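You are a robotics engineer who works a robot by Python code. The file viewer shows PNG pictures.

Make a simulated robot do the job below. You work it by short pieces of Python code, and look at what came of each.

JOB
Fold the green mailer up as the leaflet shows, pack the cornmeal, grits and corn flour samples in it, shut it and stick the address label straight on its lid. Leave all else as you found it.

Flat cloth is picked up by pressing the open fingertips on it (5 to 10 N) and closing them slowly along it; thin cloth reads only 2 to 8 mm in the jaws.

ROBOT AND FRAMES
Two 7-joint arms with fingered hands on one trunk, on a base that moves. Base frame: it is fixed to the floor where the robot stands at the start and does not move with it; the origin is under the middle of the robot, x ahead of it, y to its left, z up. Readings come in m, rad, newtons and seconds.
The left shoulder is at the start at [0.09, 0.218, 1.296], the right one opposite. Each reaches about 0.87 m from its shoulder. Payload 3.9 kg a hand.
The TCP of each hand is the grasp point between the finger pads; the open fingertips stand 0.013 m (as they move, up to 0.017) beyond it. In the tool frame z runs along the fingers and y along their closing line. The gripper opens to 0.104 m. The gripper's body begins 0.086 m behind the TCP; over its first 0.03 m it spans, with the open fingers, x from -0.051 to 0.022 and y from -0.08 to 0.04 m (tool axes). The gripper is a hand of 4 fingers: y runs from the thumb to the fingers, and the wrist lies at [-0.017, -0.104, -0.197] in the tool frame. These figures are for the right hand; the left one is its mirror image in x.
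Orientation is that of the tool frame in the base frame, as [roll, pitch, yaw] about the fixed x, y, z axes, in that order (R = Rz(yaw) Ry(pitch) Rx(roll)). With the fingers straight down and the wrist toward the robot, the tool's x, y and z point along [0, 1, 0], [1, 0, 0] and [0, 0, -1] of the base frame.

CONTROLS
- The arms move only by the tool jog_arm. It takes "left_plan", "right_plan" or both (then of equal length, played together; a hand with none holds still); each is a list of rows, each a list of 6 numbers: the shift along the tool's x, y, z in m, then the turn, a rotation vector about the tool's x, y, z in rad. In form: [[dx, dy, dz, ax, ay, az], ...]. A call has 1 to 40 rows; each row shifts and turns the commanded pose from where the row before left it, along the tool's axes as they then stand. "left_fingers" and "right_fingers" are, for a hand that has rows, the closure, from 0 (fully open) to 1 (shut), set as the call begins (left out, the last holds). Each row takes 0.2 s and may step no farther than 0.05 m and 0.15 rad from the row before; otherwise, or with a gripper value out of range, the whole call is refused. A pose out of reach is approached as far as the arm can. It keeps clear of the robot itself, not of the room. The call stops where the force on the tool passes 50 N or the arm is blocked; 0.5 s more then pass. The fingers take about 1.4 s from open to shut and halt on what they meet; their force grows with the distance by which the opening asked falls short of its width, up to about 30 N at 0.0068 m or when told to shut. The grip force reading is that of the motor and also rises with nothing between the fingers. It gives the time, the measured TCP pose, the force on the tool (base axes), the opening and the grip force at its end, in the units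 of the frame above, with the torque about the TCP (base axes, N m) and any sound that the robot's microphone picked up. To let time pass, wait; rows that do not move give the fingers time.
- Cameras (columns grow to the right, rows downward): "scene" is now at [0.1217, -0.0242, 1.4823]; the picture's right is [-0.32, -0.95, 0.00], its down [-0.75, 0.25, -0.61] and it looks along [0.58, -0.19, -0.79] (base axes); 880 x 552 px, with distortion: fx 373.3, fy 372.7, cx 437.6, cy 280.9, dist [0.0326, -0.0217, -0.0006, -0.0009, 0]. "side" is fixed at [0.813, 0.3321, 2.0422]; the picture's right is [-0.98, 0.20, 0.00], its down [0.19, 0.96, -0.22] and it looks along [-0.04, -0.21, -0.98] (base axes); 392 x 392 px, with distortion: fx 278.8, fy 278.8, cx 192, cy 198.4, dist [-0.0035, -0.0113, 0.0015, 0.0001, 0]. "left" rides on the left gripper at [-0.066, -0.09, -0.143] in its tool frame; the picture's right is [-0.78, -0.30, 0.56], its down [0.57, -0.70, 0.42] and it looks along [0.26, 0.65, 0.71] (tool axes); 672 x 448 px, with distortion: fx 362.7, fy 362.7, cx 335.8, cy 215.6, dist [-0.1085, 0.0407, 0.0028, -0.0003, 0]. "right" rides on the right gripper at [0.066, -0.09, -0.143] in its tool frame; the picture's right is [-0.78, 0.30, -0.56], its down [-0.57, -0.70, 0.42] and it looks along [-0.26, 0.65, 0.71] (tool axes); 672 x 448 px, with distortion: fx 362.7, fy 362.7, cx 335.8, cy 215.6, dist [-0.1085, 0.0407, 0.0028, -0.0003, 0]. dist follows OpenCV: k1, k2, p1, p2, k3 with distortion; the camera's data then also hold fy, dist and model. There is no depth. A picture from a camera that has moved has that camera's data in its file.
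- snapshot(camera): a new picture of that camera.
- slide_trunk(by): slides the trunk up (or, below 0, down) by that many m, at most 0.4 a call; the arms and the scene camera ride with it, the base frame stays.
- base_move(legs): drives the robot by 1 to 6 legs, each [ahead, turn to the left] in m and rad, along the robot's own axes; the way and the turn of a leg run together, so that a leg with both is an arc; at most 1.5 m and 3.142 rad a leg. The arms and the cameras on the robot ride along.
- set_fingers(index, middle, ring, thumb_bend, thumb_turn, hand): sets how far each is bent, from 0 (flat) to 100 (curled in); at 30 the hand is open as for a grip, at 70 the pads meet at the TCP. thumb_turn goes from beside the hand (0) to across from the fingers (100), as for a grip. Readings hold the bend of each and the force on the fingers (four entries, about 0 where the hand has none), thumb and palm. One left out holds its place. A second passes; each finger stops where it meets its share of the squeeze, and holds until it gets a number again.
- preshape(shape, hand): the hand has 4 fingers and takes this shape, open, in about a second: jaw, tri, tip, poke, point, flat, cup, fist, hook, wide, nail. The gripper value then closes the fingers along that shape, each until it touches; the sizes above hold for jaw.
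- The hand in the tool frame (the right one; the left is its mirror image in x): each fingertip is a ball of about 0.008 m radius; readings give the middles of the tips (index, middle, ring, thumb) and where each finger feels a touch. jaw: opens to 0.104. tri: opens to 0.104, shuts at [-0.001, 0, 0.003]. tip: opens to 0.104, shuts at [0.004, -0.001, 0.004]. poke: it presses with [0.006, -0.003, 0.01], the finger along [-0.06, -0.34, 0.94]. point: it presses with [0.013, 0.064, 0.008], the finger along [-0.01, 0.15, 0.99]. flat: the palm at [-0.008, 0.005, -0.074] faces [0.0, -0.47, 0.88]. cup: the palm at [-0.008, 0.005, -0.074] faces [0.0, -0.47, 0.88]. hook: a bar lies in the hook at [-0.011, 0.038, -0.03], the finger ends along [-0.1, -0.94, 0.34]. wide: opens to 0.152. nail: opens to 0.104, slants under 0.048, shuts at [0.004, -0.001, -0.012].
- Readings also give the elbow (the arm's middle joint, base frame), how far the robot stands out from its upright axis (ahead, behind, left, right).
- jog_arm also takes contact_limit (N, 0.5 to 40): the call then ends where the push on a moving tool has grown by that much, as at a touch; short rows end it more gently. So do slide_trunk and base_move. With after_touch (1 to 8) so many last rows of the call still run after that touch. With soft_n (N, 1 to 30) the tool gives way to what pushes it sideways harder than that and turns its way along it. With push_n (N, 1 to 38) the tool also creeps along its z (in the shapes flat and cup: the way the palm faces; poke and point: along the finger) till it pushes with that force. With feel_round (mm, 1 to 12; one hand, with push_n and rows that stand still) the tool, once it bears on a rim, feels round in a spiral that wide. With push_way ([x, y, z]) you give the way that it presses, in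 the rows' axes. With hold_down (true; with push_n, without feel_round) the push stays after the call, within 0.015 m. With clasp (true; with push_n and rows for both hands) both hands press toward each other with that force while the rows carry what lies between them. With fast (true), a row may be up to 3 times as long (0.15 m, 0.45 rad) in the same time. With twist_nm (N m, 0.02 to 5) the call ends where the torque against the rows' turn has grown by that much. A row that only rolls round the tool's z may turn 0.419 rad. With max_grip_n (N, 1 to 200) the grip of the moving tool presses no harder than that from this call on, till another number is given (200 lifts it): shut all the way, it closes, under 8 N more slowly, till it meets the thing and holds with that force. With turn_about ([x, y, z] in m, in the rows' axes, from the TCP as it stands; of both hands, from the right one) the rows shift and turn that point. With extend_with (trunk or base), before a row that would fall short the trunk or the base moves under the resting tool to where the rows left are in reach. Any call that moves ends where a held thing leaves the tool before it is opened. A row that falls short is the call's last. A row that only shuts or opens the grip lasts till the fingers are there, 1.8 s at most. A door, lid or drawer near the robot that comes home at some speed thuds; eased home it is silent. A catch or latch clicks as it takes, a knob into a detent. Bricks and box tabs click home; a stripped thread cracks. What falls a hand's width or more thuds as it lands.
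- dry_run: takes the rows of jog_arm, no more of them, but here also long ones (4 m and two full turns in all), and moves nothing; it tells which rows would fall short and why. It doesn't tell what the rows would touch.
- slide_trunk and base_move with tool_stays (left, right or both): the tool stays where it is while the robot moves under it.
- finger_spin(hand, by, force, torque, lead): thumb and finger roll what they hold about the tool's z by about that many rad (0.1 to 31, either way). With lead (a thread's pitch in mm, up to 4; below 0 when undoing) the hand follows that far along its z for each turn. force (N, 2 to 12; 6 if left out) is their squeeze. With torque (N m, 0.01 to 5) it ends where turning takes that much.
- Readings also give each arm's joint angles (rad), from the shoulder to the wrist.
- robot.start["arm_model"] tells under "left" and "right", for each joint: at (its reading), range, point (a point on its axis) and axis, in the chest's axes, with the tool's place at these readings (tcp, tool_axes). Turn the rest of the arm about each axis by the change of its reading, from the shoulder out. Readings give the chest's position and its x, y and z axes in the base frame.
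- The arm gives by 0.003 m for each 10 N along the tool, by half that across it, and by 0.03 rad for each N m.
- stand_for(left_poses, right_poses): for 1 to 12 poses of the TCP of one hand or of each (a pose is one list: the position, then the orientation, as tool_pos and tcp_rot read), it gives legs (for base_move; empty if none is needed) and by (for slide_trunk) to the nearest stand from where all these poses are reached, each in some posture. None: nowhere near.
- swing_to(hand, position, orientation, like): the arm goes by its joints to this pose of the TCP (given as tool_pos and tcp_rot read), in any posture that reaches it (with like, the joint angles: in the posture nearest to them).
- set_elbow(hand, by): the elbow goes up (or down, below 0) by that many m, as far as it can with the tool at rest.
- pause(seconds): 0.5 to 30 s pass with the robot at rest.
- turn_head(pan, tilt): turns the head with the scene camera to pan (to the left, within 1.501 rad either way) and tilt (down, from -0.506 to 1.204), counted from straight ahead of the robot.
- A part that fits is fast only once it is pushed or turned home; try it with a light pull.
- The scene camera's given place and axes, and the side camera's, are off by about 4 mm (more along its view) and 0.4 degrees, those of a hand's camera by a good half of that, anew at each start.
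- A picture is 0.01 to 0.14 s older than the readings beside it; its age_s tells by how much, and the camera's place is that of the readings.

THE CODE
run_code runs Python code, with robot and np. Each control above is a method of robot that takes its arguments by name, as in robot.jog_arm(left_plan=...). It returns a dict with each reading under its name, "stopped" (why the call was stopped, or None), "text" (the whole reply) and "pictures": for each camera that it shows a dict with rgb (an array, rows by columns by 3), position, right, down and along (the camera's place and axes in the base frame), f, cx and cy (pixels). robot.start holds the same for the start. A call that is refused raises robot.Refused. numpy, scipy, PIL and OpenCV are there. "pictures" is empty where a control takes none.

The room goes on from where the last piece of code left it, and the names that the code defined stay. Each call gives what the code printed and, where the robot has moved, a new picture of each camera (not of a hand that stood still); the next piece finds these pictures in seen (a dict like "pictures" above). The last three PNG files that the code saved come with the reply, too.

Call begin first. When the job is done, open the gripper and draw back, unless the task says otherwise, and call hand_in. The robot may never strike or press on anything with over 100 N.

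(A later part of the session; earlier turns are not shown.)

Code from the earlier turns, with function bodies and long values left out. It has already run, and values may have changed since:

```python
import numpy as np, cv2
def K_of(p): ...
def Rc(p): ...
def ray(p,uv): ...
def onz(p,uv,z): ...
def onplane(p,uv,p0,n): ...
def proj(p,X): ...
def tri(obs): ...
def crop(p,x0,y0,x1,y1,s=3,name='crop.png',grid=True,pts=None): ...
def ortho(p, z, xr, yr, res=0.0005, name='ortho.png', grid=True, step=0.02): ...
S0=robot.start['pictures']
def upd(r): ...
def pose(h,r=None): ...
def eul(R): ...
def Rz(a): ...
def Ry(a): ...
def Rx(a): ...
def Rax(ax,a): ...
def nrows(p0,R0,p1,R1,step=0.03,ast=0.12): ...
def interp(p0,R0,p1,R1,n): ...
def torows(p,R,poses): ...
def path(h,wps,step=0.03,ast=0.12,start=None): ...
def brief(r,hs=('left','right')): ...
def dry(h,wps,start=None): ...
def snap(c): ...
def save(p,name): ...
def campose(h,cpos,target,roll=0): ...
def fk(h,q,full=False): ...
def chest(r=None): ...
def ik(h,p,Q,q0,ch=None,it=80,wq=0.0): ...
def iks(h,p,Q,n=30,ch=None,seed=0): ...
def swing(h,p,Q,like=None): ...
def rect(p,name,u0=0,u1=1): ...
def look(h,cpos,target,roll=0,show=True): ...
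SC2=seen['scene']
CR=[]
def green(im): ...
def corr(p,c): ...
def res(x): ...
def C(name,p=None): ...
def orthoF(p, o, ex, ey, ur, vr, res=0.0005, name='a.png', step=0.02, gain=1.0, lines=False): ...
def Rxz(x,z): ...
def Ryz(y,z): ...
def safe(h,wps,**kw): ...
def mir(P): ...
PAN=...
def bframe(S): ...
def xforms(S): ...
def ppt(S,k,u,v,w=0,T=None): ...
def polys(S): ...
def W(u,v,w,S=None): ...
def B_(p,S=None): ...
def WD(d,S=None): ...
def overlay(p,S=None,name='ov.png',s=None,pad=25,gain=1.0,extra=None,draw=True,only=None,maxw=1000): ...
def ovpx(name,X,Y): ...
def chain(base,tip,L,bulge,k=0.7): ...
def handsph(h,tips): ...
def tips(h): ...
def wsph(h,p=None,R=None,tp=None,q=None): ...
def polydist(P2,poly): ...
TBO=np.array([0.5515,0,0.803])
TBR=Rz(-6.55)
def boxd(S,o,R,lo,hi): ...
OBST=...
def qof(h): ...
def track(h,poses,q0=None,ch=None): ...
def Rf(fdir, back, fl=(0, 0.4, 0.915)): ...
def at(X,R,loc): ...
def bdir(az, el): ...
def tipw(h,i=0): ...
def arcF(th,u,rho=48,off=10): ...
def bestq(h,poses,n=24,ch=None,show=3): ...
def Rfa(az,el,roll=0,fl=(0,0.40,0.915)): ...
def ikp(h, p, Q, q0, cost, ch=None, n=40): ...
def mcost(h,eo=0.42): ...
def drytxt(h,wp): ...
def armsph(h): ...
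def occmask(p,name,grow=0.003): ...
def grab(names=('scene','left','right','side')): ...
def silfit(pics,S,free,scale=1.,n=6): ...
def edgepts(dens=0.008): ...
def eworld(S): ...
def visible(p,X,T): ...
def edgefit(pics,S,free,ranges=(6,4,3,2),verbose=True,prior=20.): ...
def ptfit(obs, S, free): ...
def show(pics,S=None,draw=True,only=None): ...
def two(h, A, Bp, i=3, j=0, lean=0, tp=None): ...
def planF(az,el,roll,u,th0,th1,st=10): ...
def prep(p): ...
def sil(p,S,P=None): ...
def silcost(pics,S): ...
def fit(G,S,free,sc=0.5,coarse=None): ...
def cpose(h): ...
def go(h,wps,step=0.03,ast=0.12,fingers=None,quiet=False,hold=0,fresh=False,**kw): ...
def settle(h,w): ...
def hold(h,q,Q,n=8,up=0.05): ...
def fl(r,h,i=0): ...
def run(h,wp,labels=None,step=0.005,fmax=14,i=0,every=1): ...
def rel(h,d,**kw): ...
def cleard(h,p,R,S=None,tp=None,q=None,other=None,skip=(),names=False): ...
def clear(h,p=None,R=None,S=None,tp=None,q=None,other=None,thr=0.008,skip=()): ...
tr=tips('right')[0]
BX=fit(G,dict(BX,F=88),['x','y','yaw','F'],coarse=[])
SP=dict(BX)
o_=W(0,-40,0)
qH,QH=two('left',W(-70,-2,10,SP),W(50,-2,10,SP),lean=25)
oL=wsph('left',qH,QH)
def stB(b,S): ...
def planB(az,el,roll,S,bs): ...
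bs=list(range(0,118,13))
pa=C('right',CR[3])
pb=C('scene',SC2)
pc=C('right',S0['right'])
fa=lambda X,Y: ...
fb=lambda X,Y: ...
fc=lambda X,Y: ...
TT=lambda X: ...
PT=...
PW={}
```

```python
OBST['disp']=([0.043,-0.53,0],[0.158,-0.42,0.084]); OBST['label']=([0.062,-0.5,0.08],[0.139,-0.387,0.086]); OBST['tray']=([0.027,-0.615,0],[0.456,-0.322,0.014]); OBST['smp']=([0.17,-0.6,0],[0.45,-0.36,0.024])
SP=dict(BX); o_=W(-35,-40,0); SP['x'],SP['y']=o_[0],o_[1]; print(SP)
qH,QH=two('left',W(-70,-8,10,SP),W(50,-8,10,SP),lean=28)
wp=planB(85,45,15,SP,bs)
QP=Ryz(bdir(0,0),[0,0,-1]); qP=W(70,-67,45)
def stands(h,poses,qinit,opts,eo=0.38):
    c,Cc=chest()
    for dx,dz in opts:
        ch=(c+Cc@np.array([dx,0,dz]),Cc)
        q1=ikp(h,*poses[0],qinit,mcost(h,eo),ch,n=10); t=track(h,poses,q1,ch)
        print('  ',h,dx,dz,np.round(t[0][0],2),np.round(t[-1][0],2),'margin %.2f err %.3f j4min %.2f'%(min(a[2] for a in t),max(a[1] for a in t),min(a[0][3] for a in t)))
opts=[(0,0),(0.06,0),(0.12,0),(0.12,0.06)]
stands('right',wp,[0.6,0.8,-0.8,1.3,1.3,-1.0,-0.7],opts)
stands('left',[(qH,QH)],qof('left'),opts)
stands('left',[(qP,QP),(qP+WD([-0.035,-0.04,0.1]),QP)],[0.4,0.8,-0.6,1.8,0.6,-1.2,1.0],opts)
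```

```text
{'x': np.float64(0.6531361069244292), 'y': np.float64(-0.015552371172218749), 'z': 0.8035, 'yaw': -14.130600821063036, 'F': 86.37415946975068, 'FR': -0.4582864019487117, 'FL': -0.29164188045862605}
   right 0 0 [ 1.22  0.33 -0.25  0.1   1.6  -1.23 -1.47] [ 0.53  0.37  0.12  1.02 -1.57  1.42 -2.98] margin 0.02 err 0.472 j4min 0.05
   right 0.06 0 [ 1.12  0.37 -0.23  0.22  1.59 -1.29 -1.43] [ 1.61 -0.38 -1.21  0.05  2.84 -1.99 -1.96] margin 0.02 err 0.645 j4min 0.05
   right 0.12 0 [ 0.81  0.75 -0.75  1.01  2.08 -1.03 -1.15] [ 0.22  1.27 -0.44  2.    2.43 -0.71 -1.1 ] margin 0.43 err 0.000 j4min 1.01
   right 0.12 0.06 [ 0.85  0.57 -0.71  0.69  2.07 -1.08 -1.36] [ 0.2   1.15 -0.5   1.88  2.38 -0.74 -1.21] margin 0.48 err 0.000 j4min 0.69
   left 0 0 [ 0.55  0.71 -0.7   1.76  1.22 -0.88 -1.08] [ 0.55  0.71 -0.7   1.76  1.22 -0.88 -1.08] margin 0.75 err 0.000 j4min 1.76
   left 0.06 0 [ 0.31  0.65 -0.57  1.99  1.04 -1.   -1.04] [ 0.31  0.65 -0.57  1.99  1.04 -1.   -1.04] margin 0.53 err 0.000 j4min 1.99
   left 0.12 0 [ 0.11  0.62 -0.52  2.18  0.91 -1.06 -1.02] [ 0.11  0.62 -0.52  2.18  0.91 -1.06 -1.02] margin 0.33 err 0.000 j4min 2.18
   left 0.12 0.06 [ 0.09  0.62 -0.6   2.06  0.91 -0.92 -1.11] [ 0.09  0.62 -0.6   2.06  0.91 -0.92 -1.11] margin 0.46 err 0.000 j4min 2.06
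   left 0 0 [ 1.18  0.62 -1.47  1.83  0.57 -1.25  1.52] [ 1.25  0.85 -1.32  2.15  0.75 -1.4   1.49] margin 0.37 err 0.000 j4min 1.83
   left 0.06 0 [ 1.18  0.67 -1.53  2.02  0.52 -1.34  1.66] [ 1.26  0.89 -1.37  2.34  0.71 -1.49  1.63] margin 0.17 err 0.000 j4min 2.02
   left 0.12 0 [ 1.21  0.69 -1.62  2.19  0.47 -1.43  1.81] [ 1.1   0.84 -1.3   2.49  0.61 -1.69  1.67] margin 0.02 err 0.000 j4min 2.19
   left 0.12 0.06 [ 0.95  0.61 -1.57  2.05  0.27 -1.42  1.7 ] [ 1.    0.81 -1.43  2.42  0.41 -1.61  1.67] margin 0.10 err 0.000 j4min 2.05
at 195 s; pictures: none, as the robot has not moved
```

```python
p,R=pose('left'); go('left',[(p+[0,0,0.03],R),(p+[-0.03,0.03,0.11],R)],quiet=True,fresh=True)
p,R=pose('right'); Q2=Rfa(50,60,10)
r=safe('right',[(p+[0,-0.03,0.03],R),at([0.55,-0.24,0.90],Q2,tr)],quiet=True)
r=upd(robot.slide_trunk(by=0.07)); r=upd(robot.base_move(legs=[[0.12,0]])); CMD={'left':None,'right':None}
r=upd(robot.turn_head(pan=0.0,tilt=0.98)); r=upd(robot.preshape(shape='jaw',hand='left'))
brief(r); print(r['chest position'],qof('left'),qof('right'))
print(drytxt('left',[(qP+[0,0,0.08],QP),(qP,QP)]))
```

```text
t 206.8 stopped: None
 left pos [0.7729, -0.0494, 0.9779] rot [3.123, 0.003, -0.149] F [1.2, -0.4, 0.4] T [0.02, 0.01, 0.03] gap 0.0976 ff [0.1, 0.1, 0.0, 0.0, 0.0, 0.0]
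 right pos [0.618, -0.2917, 0.9599] rot [3.04, -0.092, 2.041] F [0.8, -0.4, -0.6] T [0.01, 0.02, -0.01] gap 0.0959 ff [0.0, 0.0, 0.1, 0.0, 0.0, 0.0]
[0.1684, -0.0127, 1.232] [ 0.956  0.588 -0.688  1.457  1.529 -1.377 -0.794] [-0.012  1.426 -0.295  2.351  1.115 -0.716  0.333]
every row is in reach
at 207 s; pictures: scene, right, left, side
```

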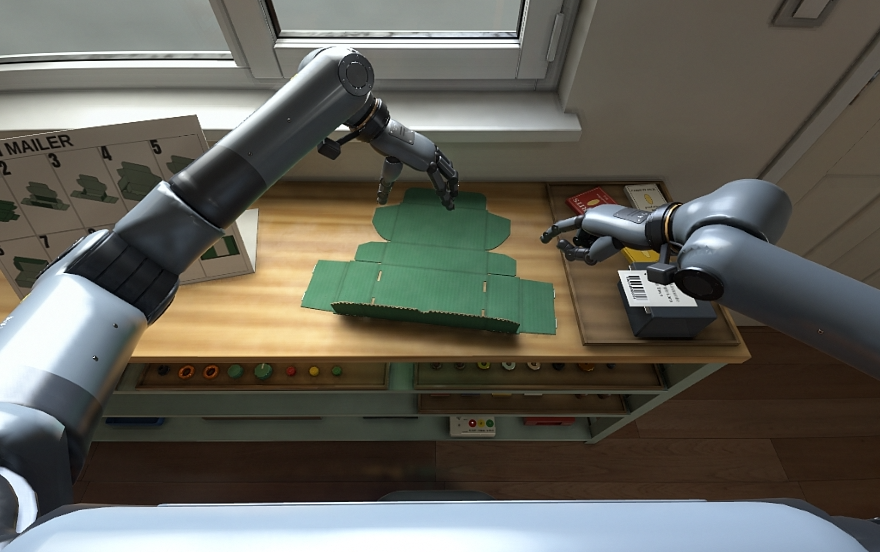

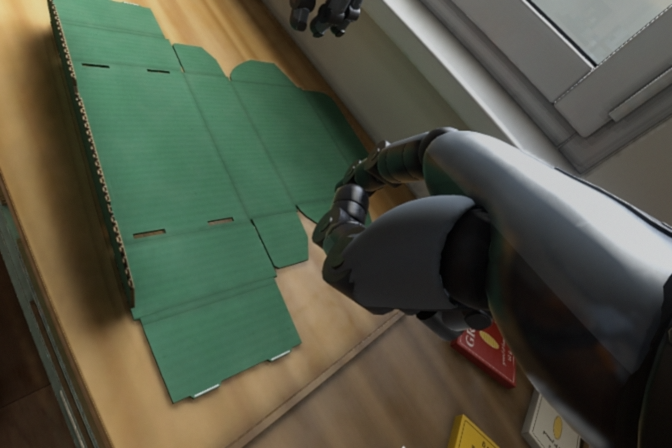

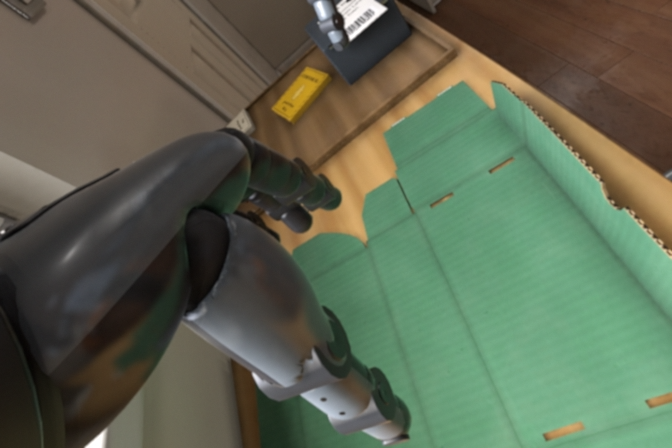

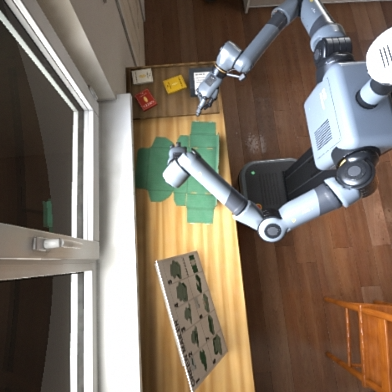

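```python
G=grab(); BX=edgefit(G,BX,['x','y','yaw','F']); BX['FR']=BX['FL']=0
QP=Ryz(bdir(0,0),[0,0,-1]); qP=W(70,-67.5,44)
r=safe('left',[(qP+[0,0,0.07],QP)],fingers=0.6,quiet=True,fresh=True); settle('left',(qP+[0,0,0.04],QP))
print(tips('left'),clear('left',qP,QP,BX))
r=go('left',[(qP,QP)],step=0.01,contact_limit=4,quiet=True); print(r['stopped'])
r=go('left',[(qP,QP)],fingers=1.0,max_grip_n=12,hold=8); print(B_(np.array([tipw('left',i) for i in range(4)])).round(1))
tr=tips('right')[0]; wp=planB(85,45,15,SP,bs); pre=(wp[0][0]+WD([0.05,0,0.06]),wp[0][1])
print(drytxt('right',[pre]+wp))
```

```text
x=0.6852(0.1) y=-0.0593(0.1) yaw=-13.9(0.0) F=84.8(0.1)
[[-0.0093  0.0288  0.0041]
 [ 0.011   0.0293  0.0036]
 [ 0.0317  0.0293  0.0016]
 [ 0.0002 -0.0286  0.0042]] 
None
t 220.3 stopped: None
 left pos [0.6049, -0.1119, 0.8476] rot [3.141, -0.001, 1.326] F [-0.4, -0.6, -0.2] T [-0.02, -0.02, -0.05] gap 0.0001 ff [6.8, 2.0, 2.7, 0.0, 11.2, 0.0]
  | left_mean force: [0.0, -0.18, 0.14]
  | left_touch: [[-0.0075, -0.0019, 0.0051], [0.0107, -0.002, 0.0041], [0.0296, -0.003, 0.0025], [-0.0001, -0.0055, 0.002]]
  | right_mean force: [0.08, 0.09, 0.01]
  | left joints allow a turn about the tool's z of: [4.538, -0.873]
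[[ 77.4 -62.8  40.2]
 [ 59.4 -61.9  40.8]
 [ 40.5 -62.   43.7]
 [ 70.3 -77.6  41.1]]
every row is in reach
at 220 s; pictures: scene, left, side
```

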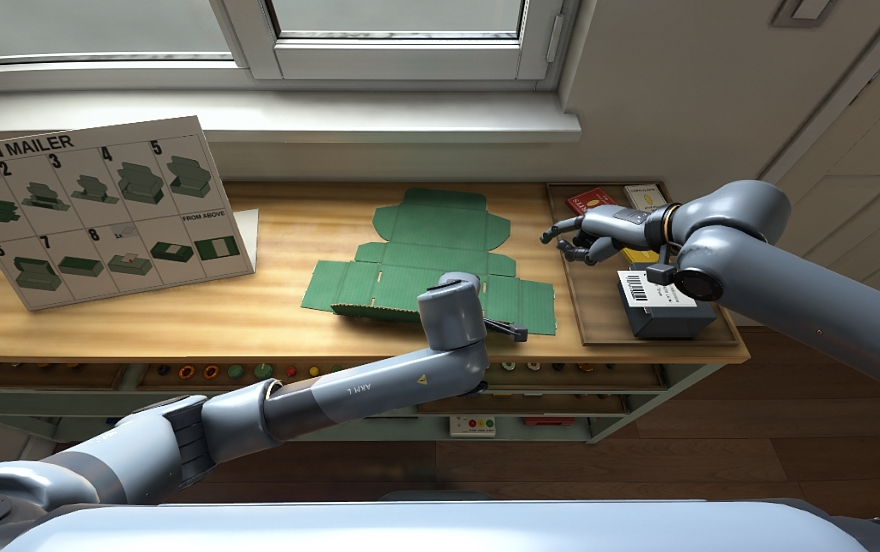

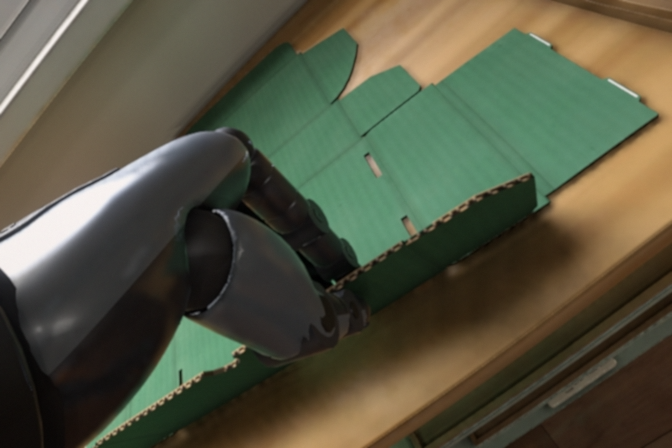

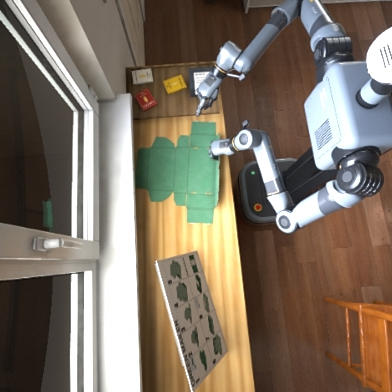

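```python
add=r'''
def bframe(S):
    R=Rz(S['yaw']-90)
    if S.get('rx') or S.get('ry'): R=R@Rx(S.get('rx',0))@Ry(S.get('ry',0))
    return np.array([S['x'],S['y'],S['z']]),R
'''
open('lib8.py','a').write(add); exec(add)
p0,R0=cpose('left'); sh=WD([-0.035,-0.04,0]); BX['x']+=sh[0]; BX['y']+=sh[1]; p1=p0+sh
piv=W(-90,309,0); Rb=bframe(BX)[1]
def tilt(f):
    M=Rb@Rx(-9*f)@Ry(-8*f)@Rb.T; return (piv+M@(p1-piv),M@R0),M
wl=[(p1+[0,0,0.003],R0),tilt(0.5)[0],tilt(1)[0]]
print(drytxt('left',wl))
r=safe('left',wl,step=0.008,ast=0.03,hold=4)
M=tilt(1)[1]; o_=piv+M@(W(0,0,0)-piv); ST_=dict(BX,x=o_[0],y=o_[1],z=o_[2],rx=-9,ry=-8)
G=grab(); S=fit(G,ST_,['x','y','z','yaw','rx','ry','B','lid'],sc=0.4); show(G,S)
print(B_(np.array([ppt(S,'WR',159,205),ppt(S,'WR',105,205),ppt(S,'BR',172,100)])))
```

```text
every row is in reach
t 224.8 stopped: None
 left pos [0.5889, -0.0654, 0.9268] rot [-2.985, 0.136, 1.345] F [-0.3, -0.5, -0.4] T [-0.03, -0.02, -0.06] gap 0.0001 ff [7.8, 1.2, 2.6, 0.0, 11.5, 0.0]
  | left_mean force: [-0.02, -0.15, -0.66]
  | left_touch: [[-0.0069, -0.0021, 0.0045], [0.0118, -0.0022, 0.0053], [0.0284, -0.0046, 0.0017], [0.0003, -0.006, 0.0016]]
  | right_mean force: [0.11, 0.24, 0.48]
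  | left joints allow a turn about the tool's z of: [4.363, -0.524]
x=0.6542(0.1) y=-0.0134(0.1) z=0.8649(0.3) yaw=-12.5(0.0) rx=-10.7(0.1) ry=-7.5(0.1) B=0.7(0.4) lid=1.0(0.4)
[[149.9483 208.5927  46.6315]
 [ 96.4591 205.9384  39.7139]
 [165.7763 105.6505  65.2247]]
at 225 s; pictures: scene, left, side, a.png, b.png, c.png
```

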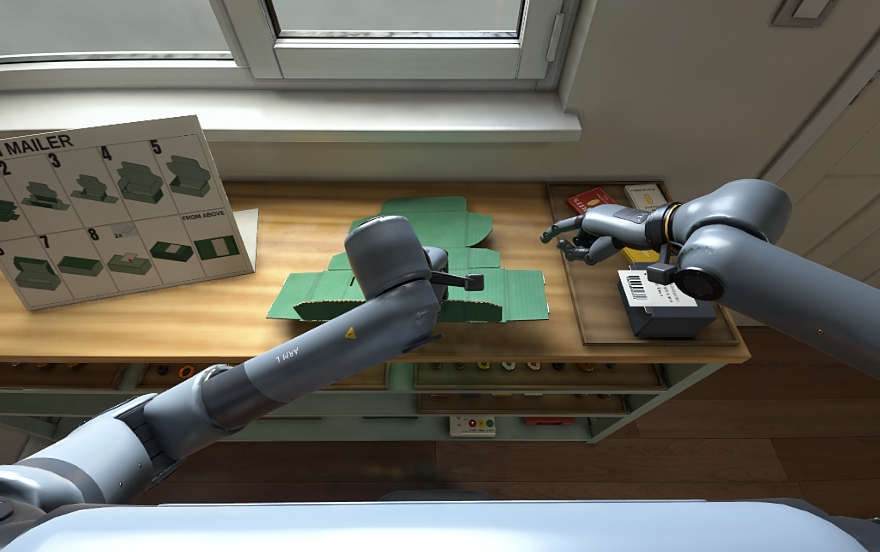

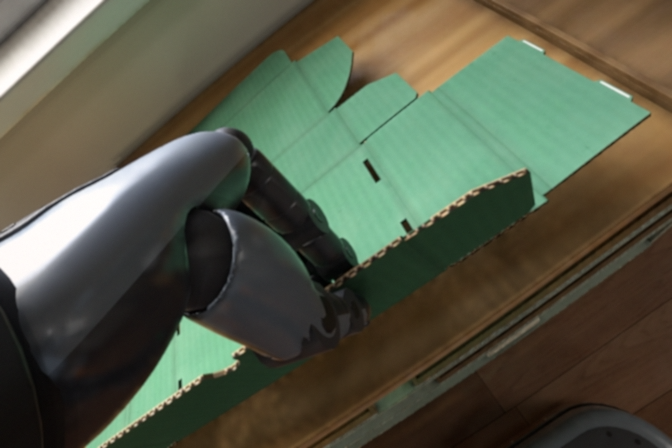

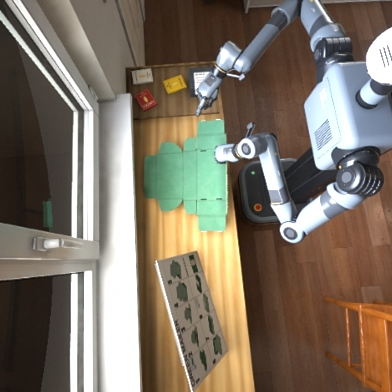

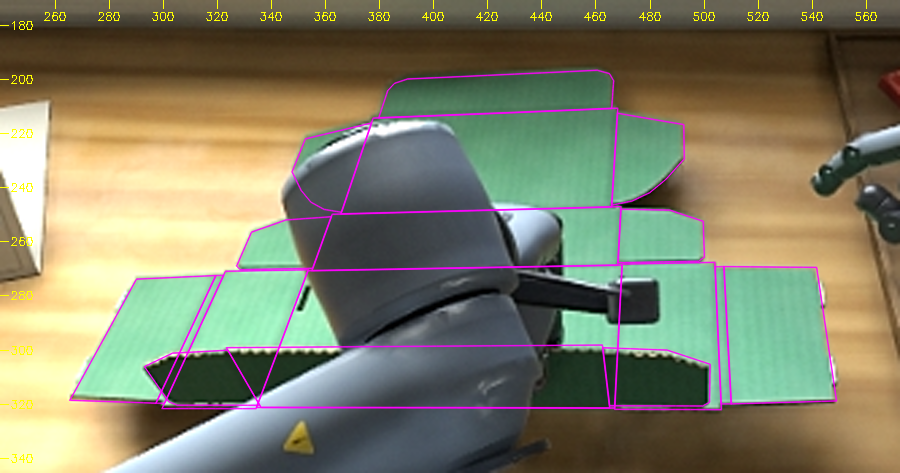

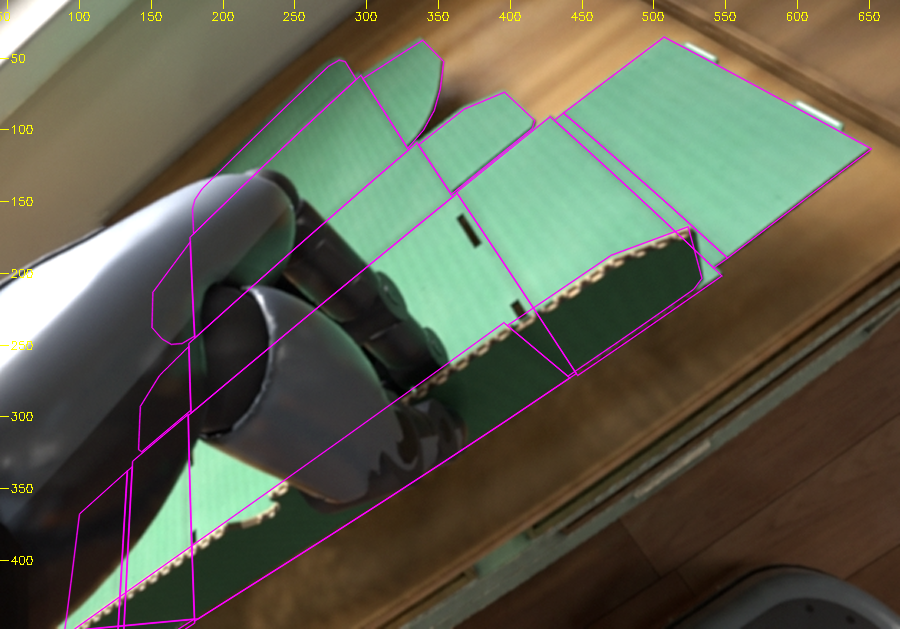

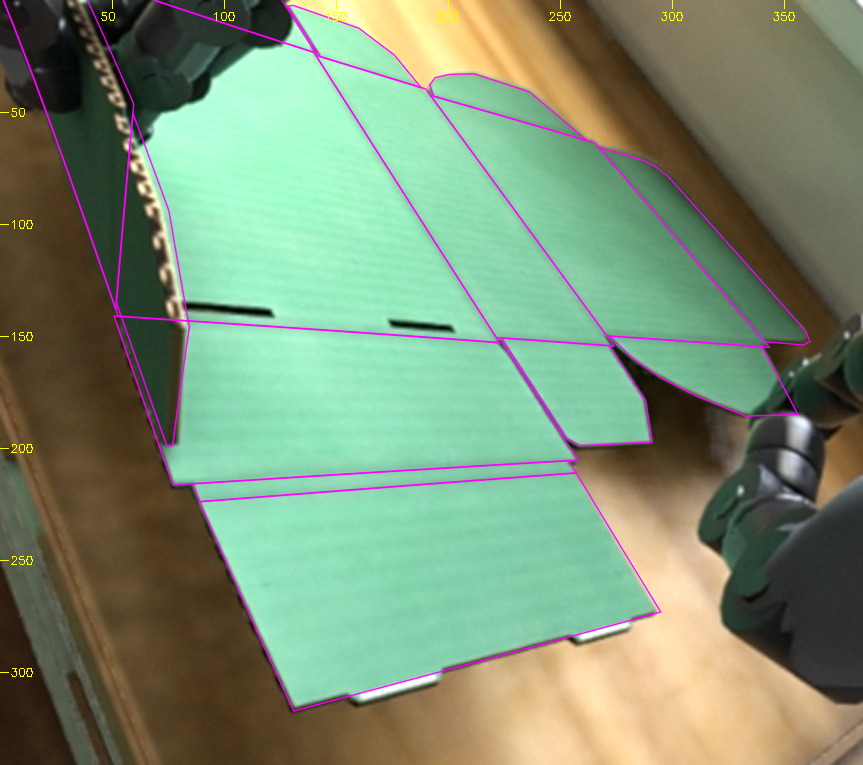

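```python
SL=S; oL=wsph('left',q=qof('left')); Qr=Rfa(85,45,15)
wr=[at(W(230,200,70),Qr,tr),at(W(195,200,14),Qr,tr),at(W(140,200,11),Qr,tr)]
for w in path('right',wr,0.03): print(clear('right',*w,SL,other=oL),end=' | ')
r=safe('right',wr[:2],quiet=True,fresh=True); settle('right',wr[1]); print(fl(r,'right'),qof('right'))
r=go('right',wr[2:],step=0.008,contact_limit=3,quiet=True); print(r['stopped'],fl(r,'right'))
```

```text
|  |  |  |  |  |  |  | tray/ring2:19 | table/idxT:7 tray/ring2:3 disp/cam:17 label/cam:14 | table/idxT:6 label/cam:19 | WR/idx2:6 table/idxT:4 | tip [194.8 199.5  13.8] F [ 0.7 -0.8  0. ] ff [0.0, 0.1, 0.0, 0.0, 0.1, 0.1] touch None [ 0.766  0.571 -0.45   0.672  1.864 -1.225 -1.401]
None tip [141.7 199.7  12.1] F [-0.2  0.6  0.4] ff [0.0, 0.0, 0.1, 0.0, 0.0, 0.0] touch None
at 231 s; pictures: scene, right, side
```

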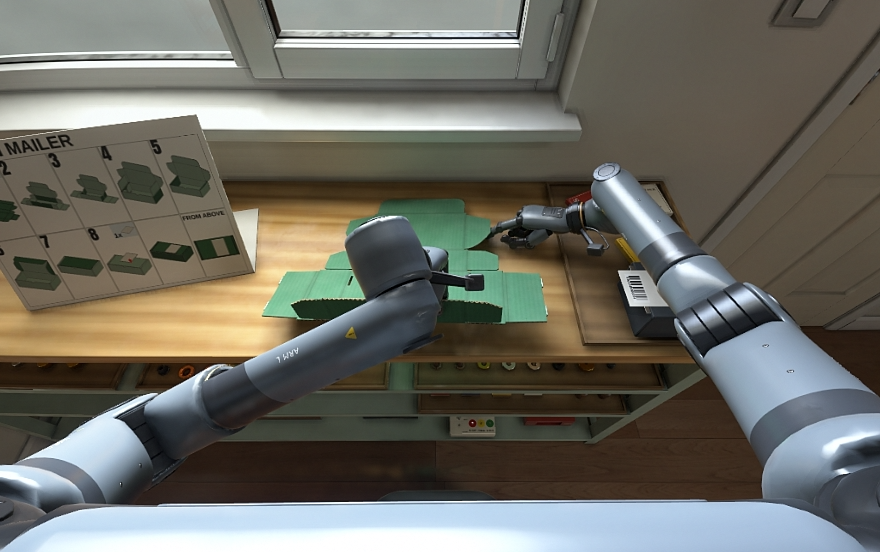

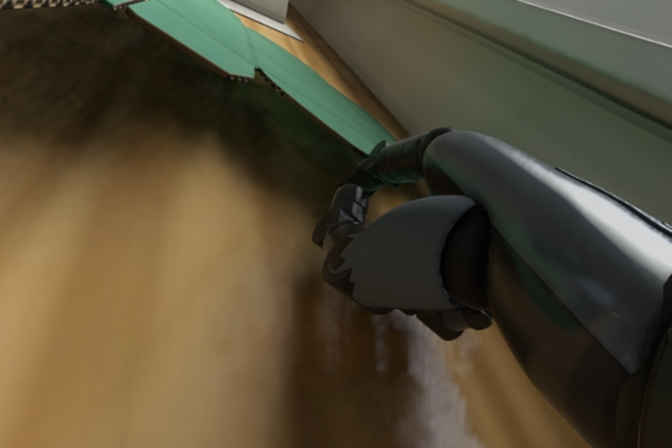

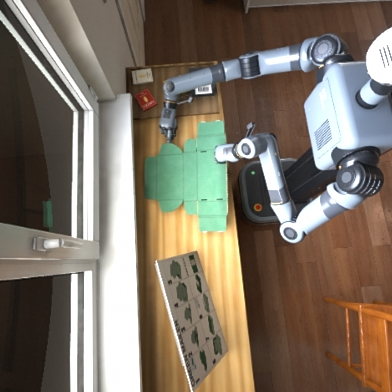

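```python
def chk(h,wps,S=None,other=None,skip=(),step=0.02,lim=None):
    ps=path(h,wps,step,start=cpose(h)); t=track(h,ps); m={}
    for w,a in zip(ps,t):
        for k,(d,n) in cleard(h,*w,S,q=a[0] if a[1]<0.01 else None,other=other,skip=skip,names=True).items():
            if d<m.get(k,(9,))[0]: m[k]=(d,n)
    print('chk',h,' '.join('%s/%s:%.0f'%(k,n,d*1000) for k,(d,n) in m.items() if d<(0.008 if (k in PAN or k=='table') else 0.025)),'|',drytxt(h,[(w[0],w[1] if w[1] is not None else pose(h)[1]) for w in wps]))
    return m
Qr=Rfa(85,33,15); wr=[at(W(125,200,28),Qr,tr)]
m=chk('right',wr,SL,oL)
if min(m[k][0] for k in ('disp','label','tray','table','smp'))>0.004:
    r=go('right',wr,step=0.006,ast=0.04,quiet=True); print(fl(r,'right'))
    wl=[tilt(0.5)[0],(p1+[0,0,0.012],Rb@Rx(6)@Ry(-3)@Rb.T@R0)]
    r=safe('left',wl,step=0.008,ast=0.03,hold=3,contact_limit=4); print(fl(r,'right'))
    G=grab(); S=fit(G,dict(BX,z=0.815,rx=5,ry=-3),['x','y','z','yaw','rx','ry','B','lid'],sc=0.4); show(G,S)
```

```text
chk right WR/idx2:-8 tray/flange:22 smp/wrist:21 | every row is in reach
tip [124.4 197.5  28.6] F [-0.5  0.2 -0.3] ff [0.4, 0.1, 0.1, 0.0, 0.1, 0.0] touch [[0.0152, 0.0641, -0.0274], None, None, None]
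t 236.4 stopped: None
 left pos [0.5714, -0.0686, 0.859] rot [3.039, 0.049, 1.323] F [-1.1, 0.1, -0.4] T [0.02, -0.04, 0.07] gap 0.0001 ff [9.7, 0.8, 0.0, 0.0, 10.8, 0.0]
  | left_mean force: [-0.04, 0.11, 0.05]
  | left_touch: [[-0.0069, -0.0011, 0.0055], [0.0107, -0.0022, 0.0045], -, [-0.0005, -0.0045, 0.0025]]
  | right_mean force: [-0.12, -0.13, -0.33]
  | right_touch: [[0.0175, 0.0657, -0.0236], -, -, -]
  | left joints allow a turn about the tool's z of: [5.236, -1.047]
tip [125.4 196.9  27.9] F [ 0.2 -0.1 -0.3] ff [0.5, 0.1, 0.1, 0.0, 0.1, 0.0] touch [[0.0175, 0.0657, -0.0236], None, None, None]
x=0.6493(0.1) y=-0.0106(0.2) z=0.8183(0.2) yaw=-8.4(0.0) rx=5.7(0.1) ry=-3.1(0.0) B=4.5(0.4) lid=-0.2(0.4)
at 236 s; pictures: scene, right, left, side, a.png, b.png, c.png
```

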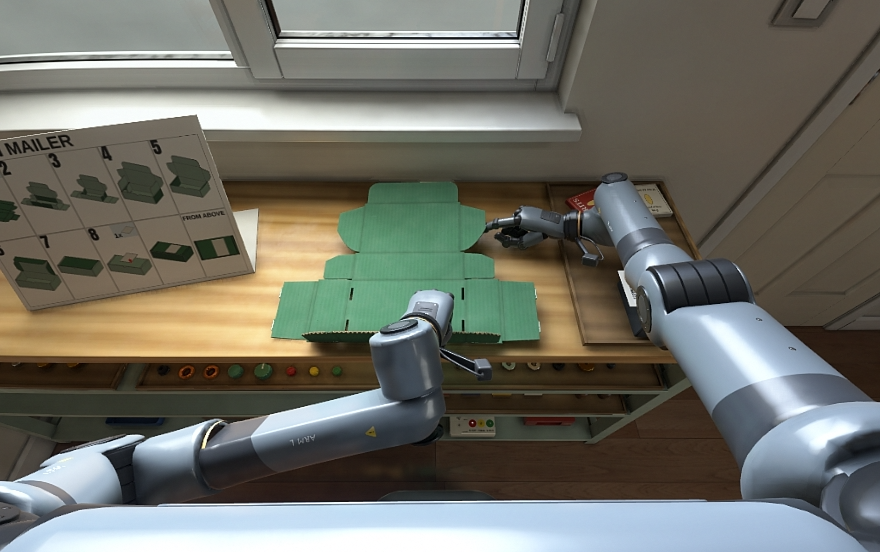

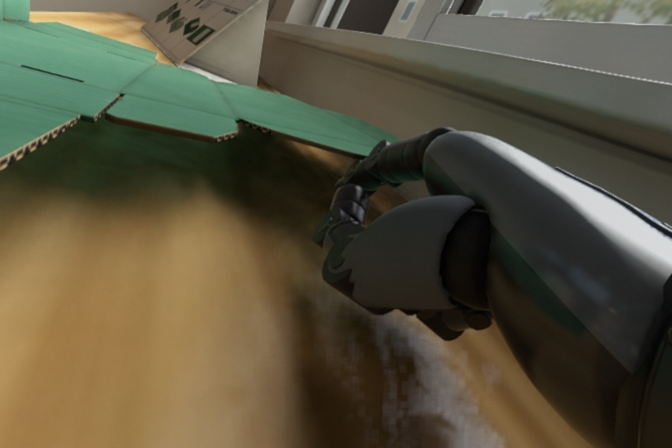

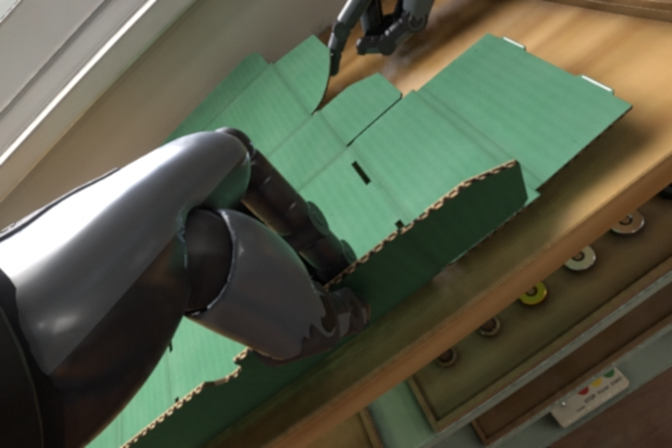

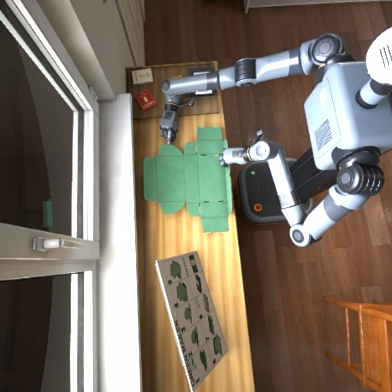

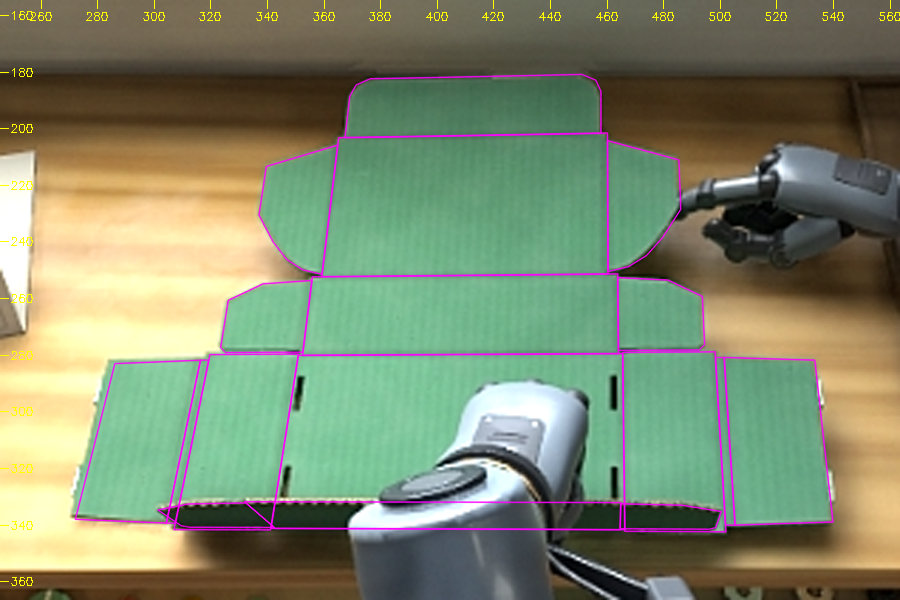

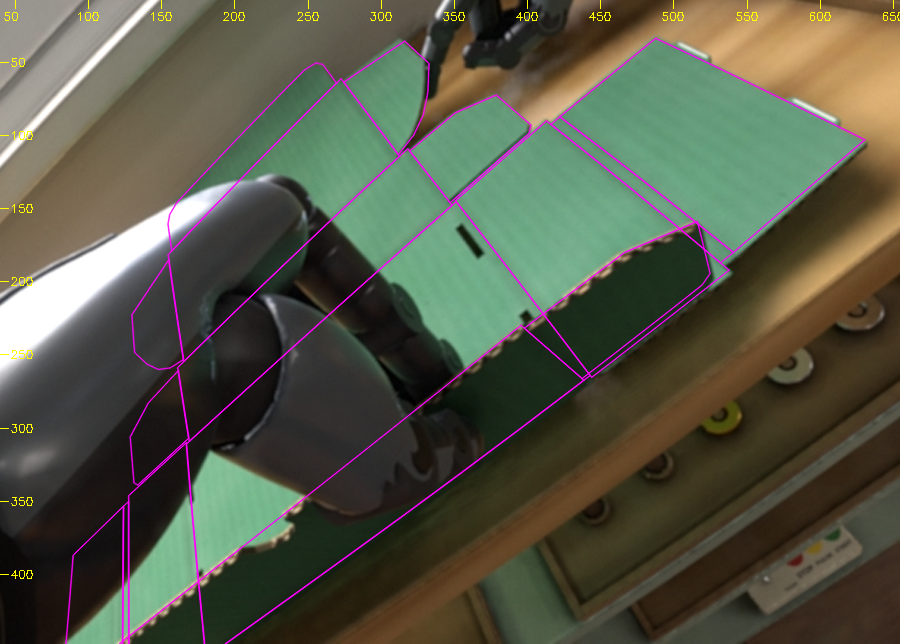

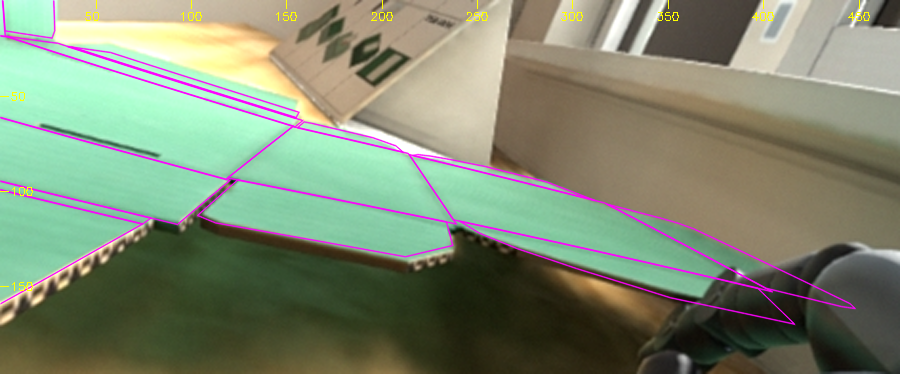

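```python
SL=S; BX=dict(BX,x=S['x'],y=S['y'],yaw=S['yaw']); print(B_(tipw('right')),B_(ppt(S,'WR',159,205)))
Qr=Rfa(85,25,10); wr=[at(W(132,200,46),Qr,tr)]
m=chk('right',wr,SL,wsph('left',q=qof('left')))
if min(m[k][0] for k in ('disp','label','tray','table','smp'))>0.006:
    r=go('right',wr,step=0.004,ast=0.03,quiet=True); print(fl(r,'right'))
    p,R=cpose('left'); r=go('left',[(p+[0,0,-0.006],R)],step=0.003,contact_limit=2,quiet=True)
    r=go('left',[cpose('left')],fingers=0.62,hold=5,quiet=True)
    p,R=cpose('left'); r=go('left',[(p+[0,0,0.06],R)],step=0.01,quiet=True); print(fl(r,'right'))
    G=grab(); S=fit(G,dict(SL,rx=9,z=0.82),['x','y','z','yaw','rx','ry','B','lid'],sc=0.4); show(G[:2],S)
```

```text
[148.056  190.0913  27.9342] [158.1897 201.6916  54.2125]
chk right WR/idx3:-9 tray/wrist:15 smp/wrist:5 | right hand would fall short: row 1 (row 1: the arm is stretched; short by 0.03 m and 0.209 rad; the last pose is in reach with the trunk moved by -0.1 m; with extend_with the robot looks for a place from which the rows are in reach)
at 236 s; pictures: scene, side
```

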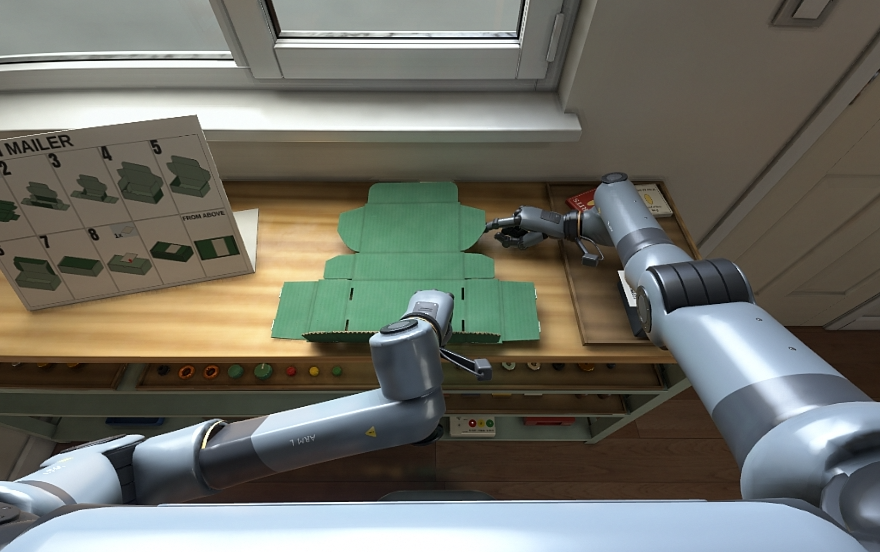

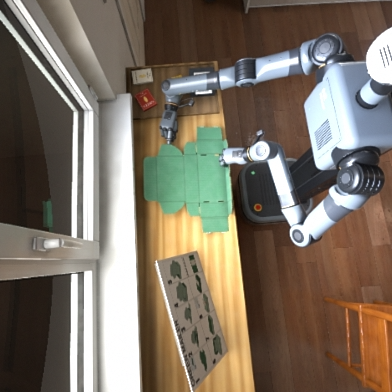

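```python
oL=wsph('left',q=qof('left'))
for az,el,ro in [(72,28,15),(72,28,30),(65,28,20),(75,33,15)]:
    print(az,el,ro); m=chk('right',[at(W(133,203,46),Rfa(az,el,ro),tr)],SL,oL)
```

```text
72 28 15
chk right WR/idx3:-9 tray/flange:23 disp/wrist:20 smp/wrist:17 | every row is in reach
72 28 30
chk right WR/idx3:-9 tray/flange:22 disp/wrist:9 label/wrist:10 smp/wrist:18 | every row is in reach
65 28 20
chk right WR/idx3:-9 tray/flange:22 disp/wrist:6 label/wrist:-3 smp/wrist:17 | every row is in reach
75 33 15
chk right WR/idx3:-8 | every row is in reach
at 236 s; pictures: scene, side
```

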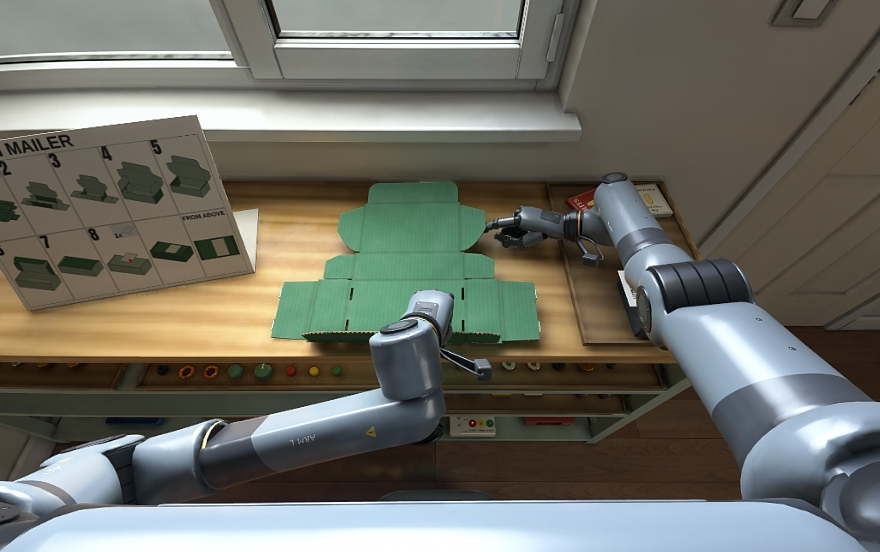

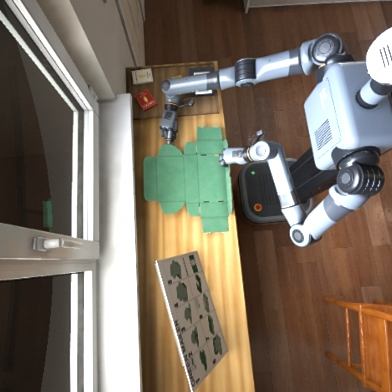

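```python
wr=[at(W(136,200,46),Rfa(73,29,12),tr)]
r=safe('right',wr,step=0.004,ast=0.03,quiet=True); print(fl(r,'right'))
p,R=cpose('left'); r=go('left',[(p+[0,0,-0.006],R)],step=0.003,contact_limit=2,quiet=True)
G=grab(); S=fit(G,dict(SL,rx=7,z=0.82),['x','y','z','yaw','rx','ry','B','lid'],sc=0.4); show(G[:2],S)
print(B_(tipw('right'),S),B_(ppt(S,'WR',159,205),S))
```

```text
tip [137.4 199.4  45.3] F [ 0.6 -0.8 -0.6] ff [0.7, 0.0, 0.1, 0.0, 0.1, 0.0] touch [[0.018, 0.0648, -0.0221], None, None, None]
x=0.6487(0.1) y=-0.0060(0.2) z=0.8208(0.2) yaw=-6.4(0.0) rx=11.5(0.2) ry=-1.7(0.0) B=2.8(0.4) lid=0.7(0.4)
[147.6416 197.9982 -15.2581] [159.     204.7811   7.7958]
at 239 s; pictures: scene, right, left, side, a.png, b.png
```

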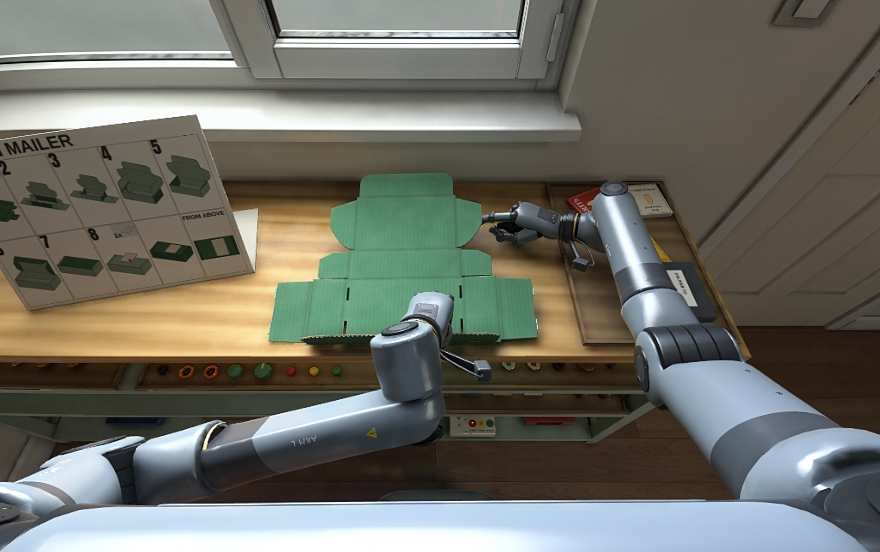

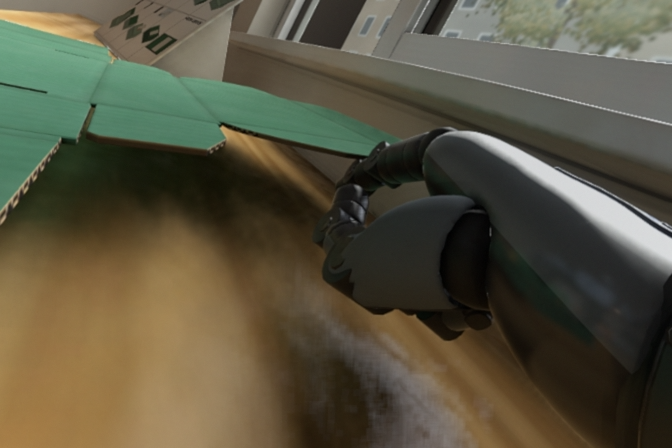

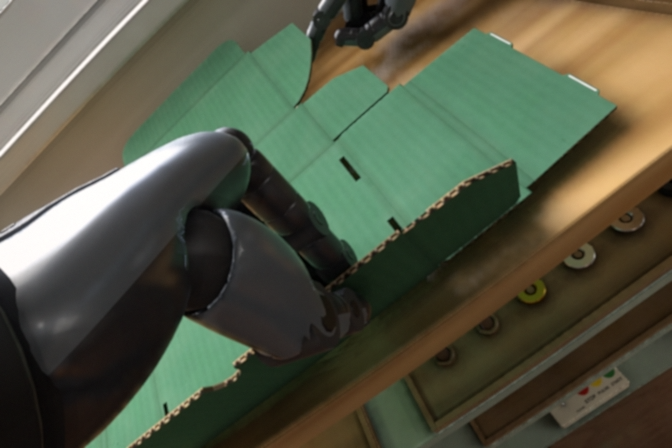

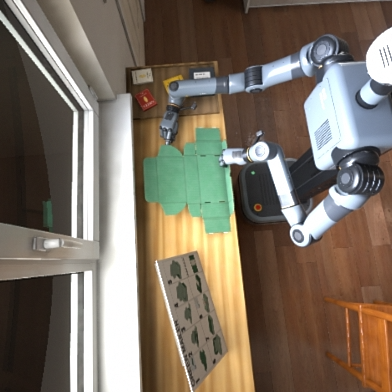

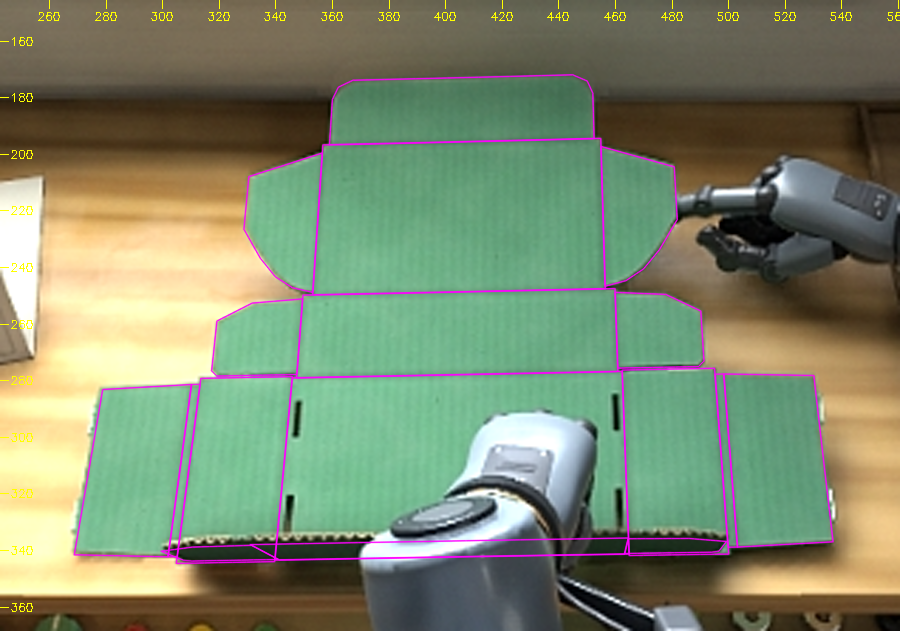

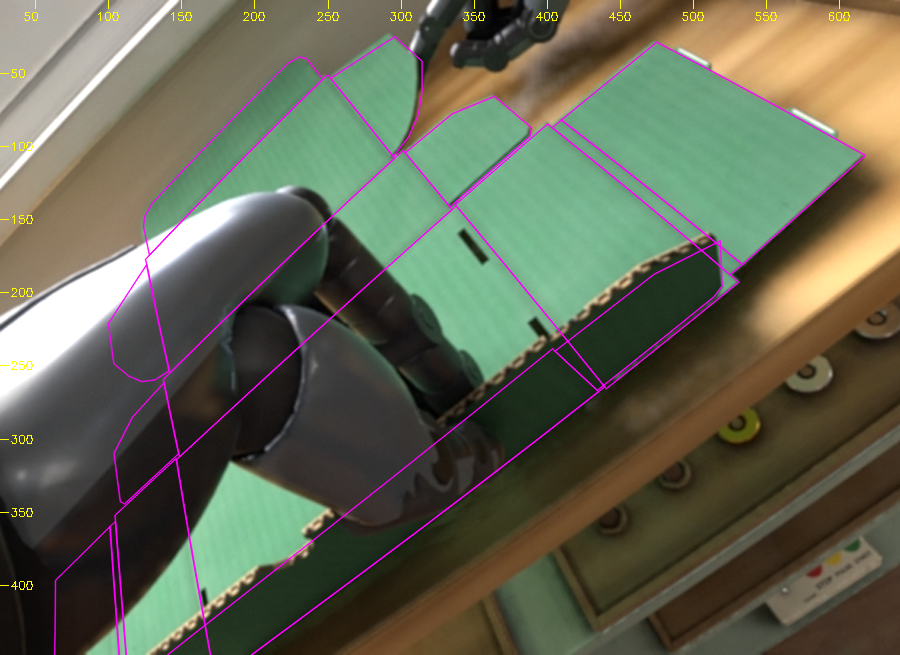

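```python
add=r'''
def hold(h,q,Q,n=8,up=0.05,gap=0.003):
    r=safe(h,[(q+[0,0,up],Q),(q+[0,0,gap+0.001],Q)],quiet=True,fresh=True)
    if r is None: return None
    settle(h,(q+[0,0,gap],Q))
    r=go(h,[(q+[0,0,-0.015],Q)],step=0.002,contact_limit=min(n*0.4,6),quiet=True)
    r=upd(robot.jog_arm(**{h+'_plan':[[0]*6]*6},push_n=n,hold_down=True,push_way=[float(a) for a in Q.T@[0,0,-1]])); CMD[h]=None
    print('hold',r['stopped'],r[h+'_wrist_force'],r[h+'_finger forces'],'tips',B_(np.array([tipw(h,i) for i in range(4)])).round(1).tolist()); return r
def chk(h,wps,S=None,other=None,skip=(),step=0.02,tp=None):
    ps=path(h,wps,step,start=cpose(h)); t=track(h,ps); m={}
    for w,a in zip(ps,t):
        for k,(d,n) in cleard(h,*w,S,tp=tp,q=a[0] if a[1]<0.01 else None,other=other,skip=skip,names=True).items():
            if d<m.get(k,(9,))[0]: m[k]=(d,n)
    d=drytxt(h,[(w[0],w[1] if w[1] is not None else pose(h)[1]) for w in wps])
    print('chk',h,' '.join('%s/%s:%.0f'%(k,n,d*1000) for k,(d,n) in m.items() if d<(0.008 if (k in PAN or k=='table') else 0.025)),'|',d)
    m['ok']='every row' in d and min(m[k][0] for k in m if k not in PAN and k!='table')>0.006 and m['table'][0]>-0.002
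    return m
def oth(h):
    o='left' if h=='right' else 'right'; return wsph(o,q=qof(o))
'''
open('lib8.py','a').write(add); exec(add)
r=go('left',[cpose('left')],fingers=0.62,hold=5,quiet=True)
p,R=cpose('left'); r=go('left',[(p+[0.0,0,0.07],R)],step=0.01,quiet=True); print(fl(r,'right'))
r=upd(robot.preshape(shape='tip',hand='left')); r=upd(robot.pause(seconds=0.6))
G=grab(); S=fit(G,dict(S,z=S['z']-0.004),['x','y','z','yaw','rx','ry','B','lid','F'],sc=0.3,coarse=['x','y','z','yaw','rx']); show(G[:1],S)
BX=dict(BX,x=S['x'],y=S['y'],yaw=S['yaw'])
qH,QH=two('left',W(-60,-8,9),W(60,-8,9),lean=27)
m=chk('left',[(qH+[0,0,0.09],QH),(qH+[0,0,0.015],QH)],S,oth('left')); print(clear('left',qH,QH,stB(118,BX)))
```

```text
tip [137.6 199.2  46.5] F [ 0.6 -0.6  1.3] ff [0.3, 0.0, 0.1, 0.0, 0.0, 0.0] touch [[0.0179, 0.0674, -0.0209], None, None, None]
x=0.6490(0.1) y=-0.0065(0.2) z=0.8183(0.3) yaw=-6.1(0.0) rx=12.6(0.3) ry=-1.4(0.0) B=2.4(0.5) lid=-0.3(0.4) F=85.2(0.4)
chk left base/idxT:0 | every row is in reach
base/thT:-1 table/thT:2
at 245 s; pictures: scene, right, left, side, a.png
```

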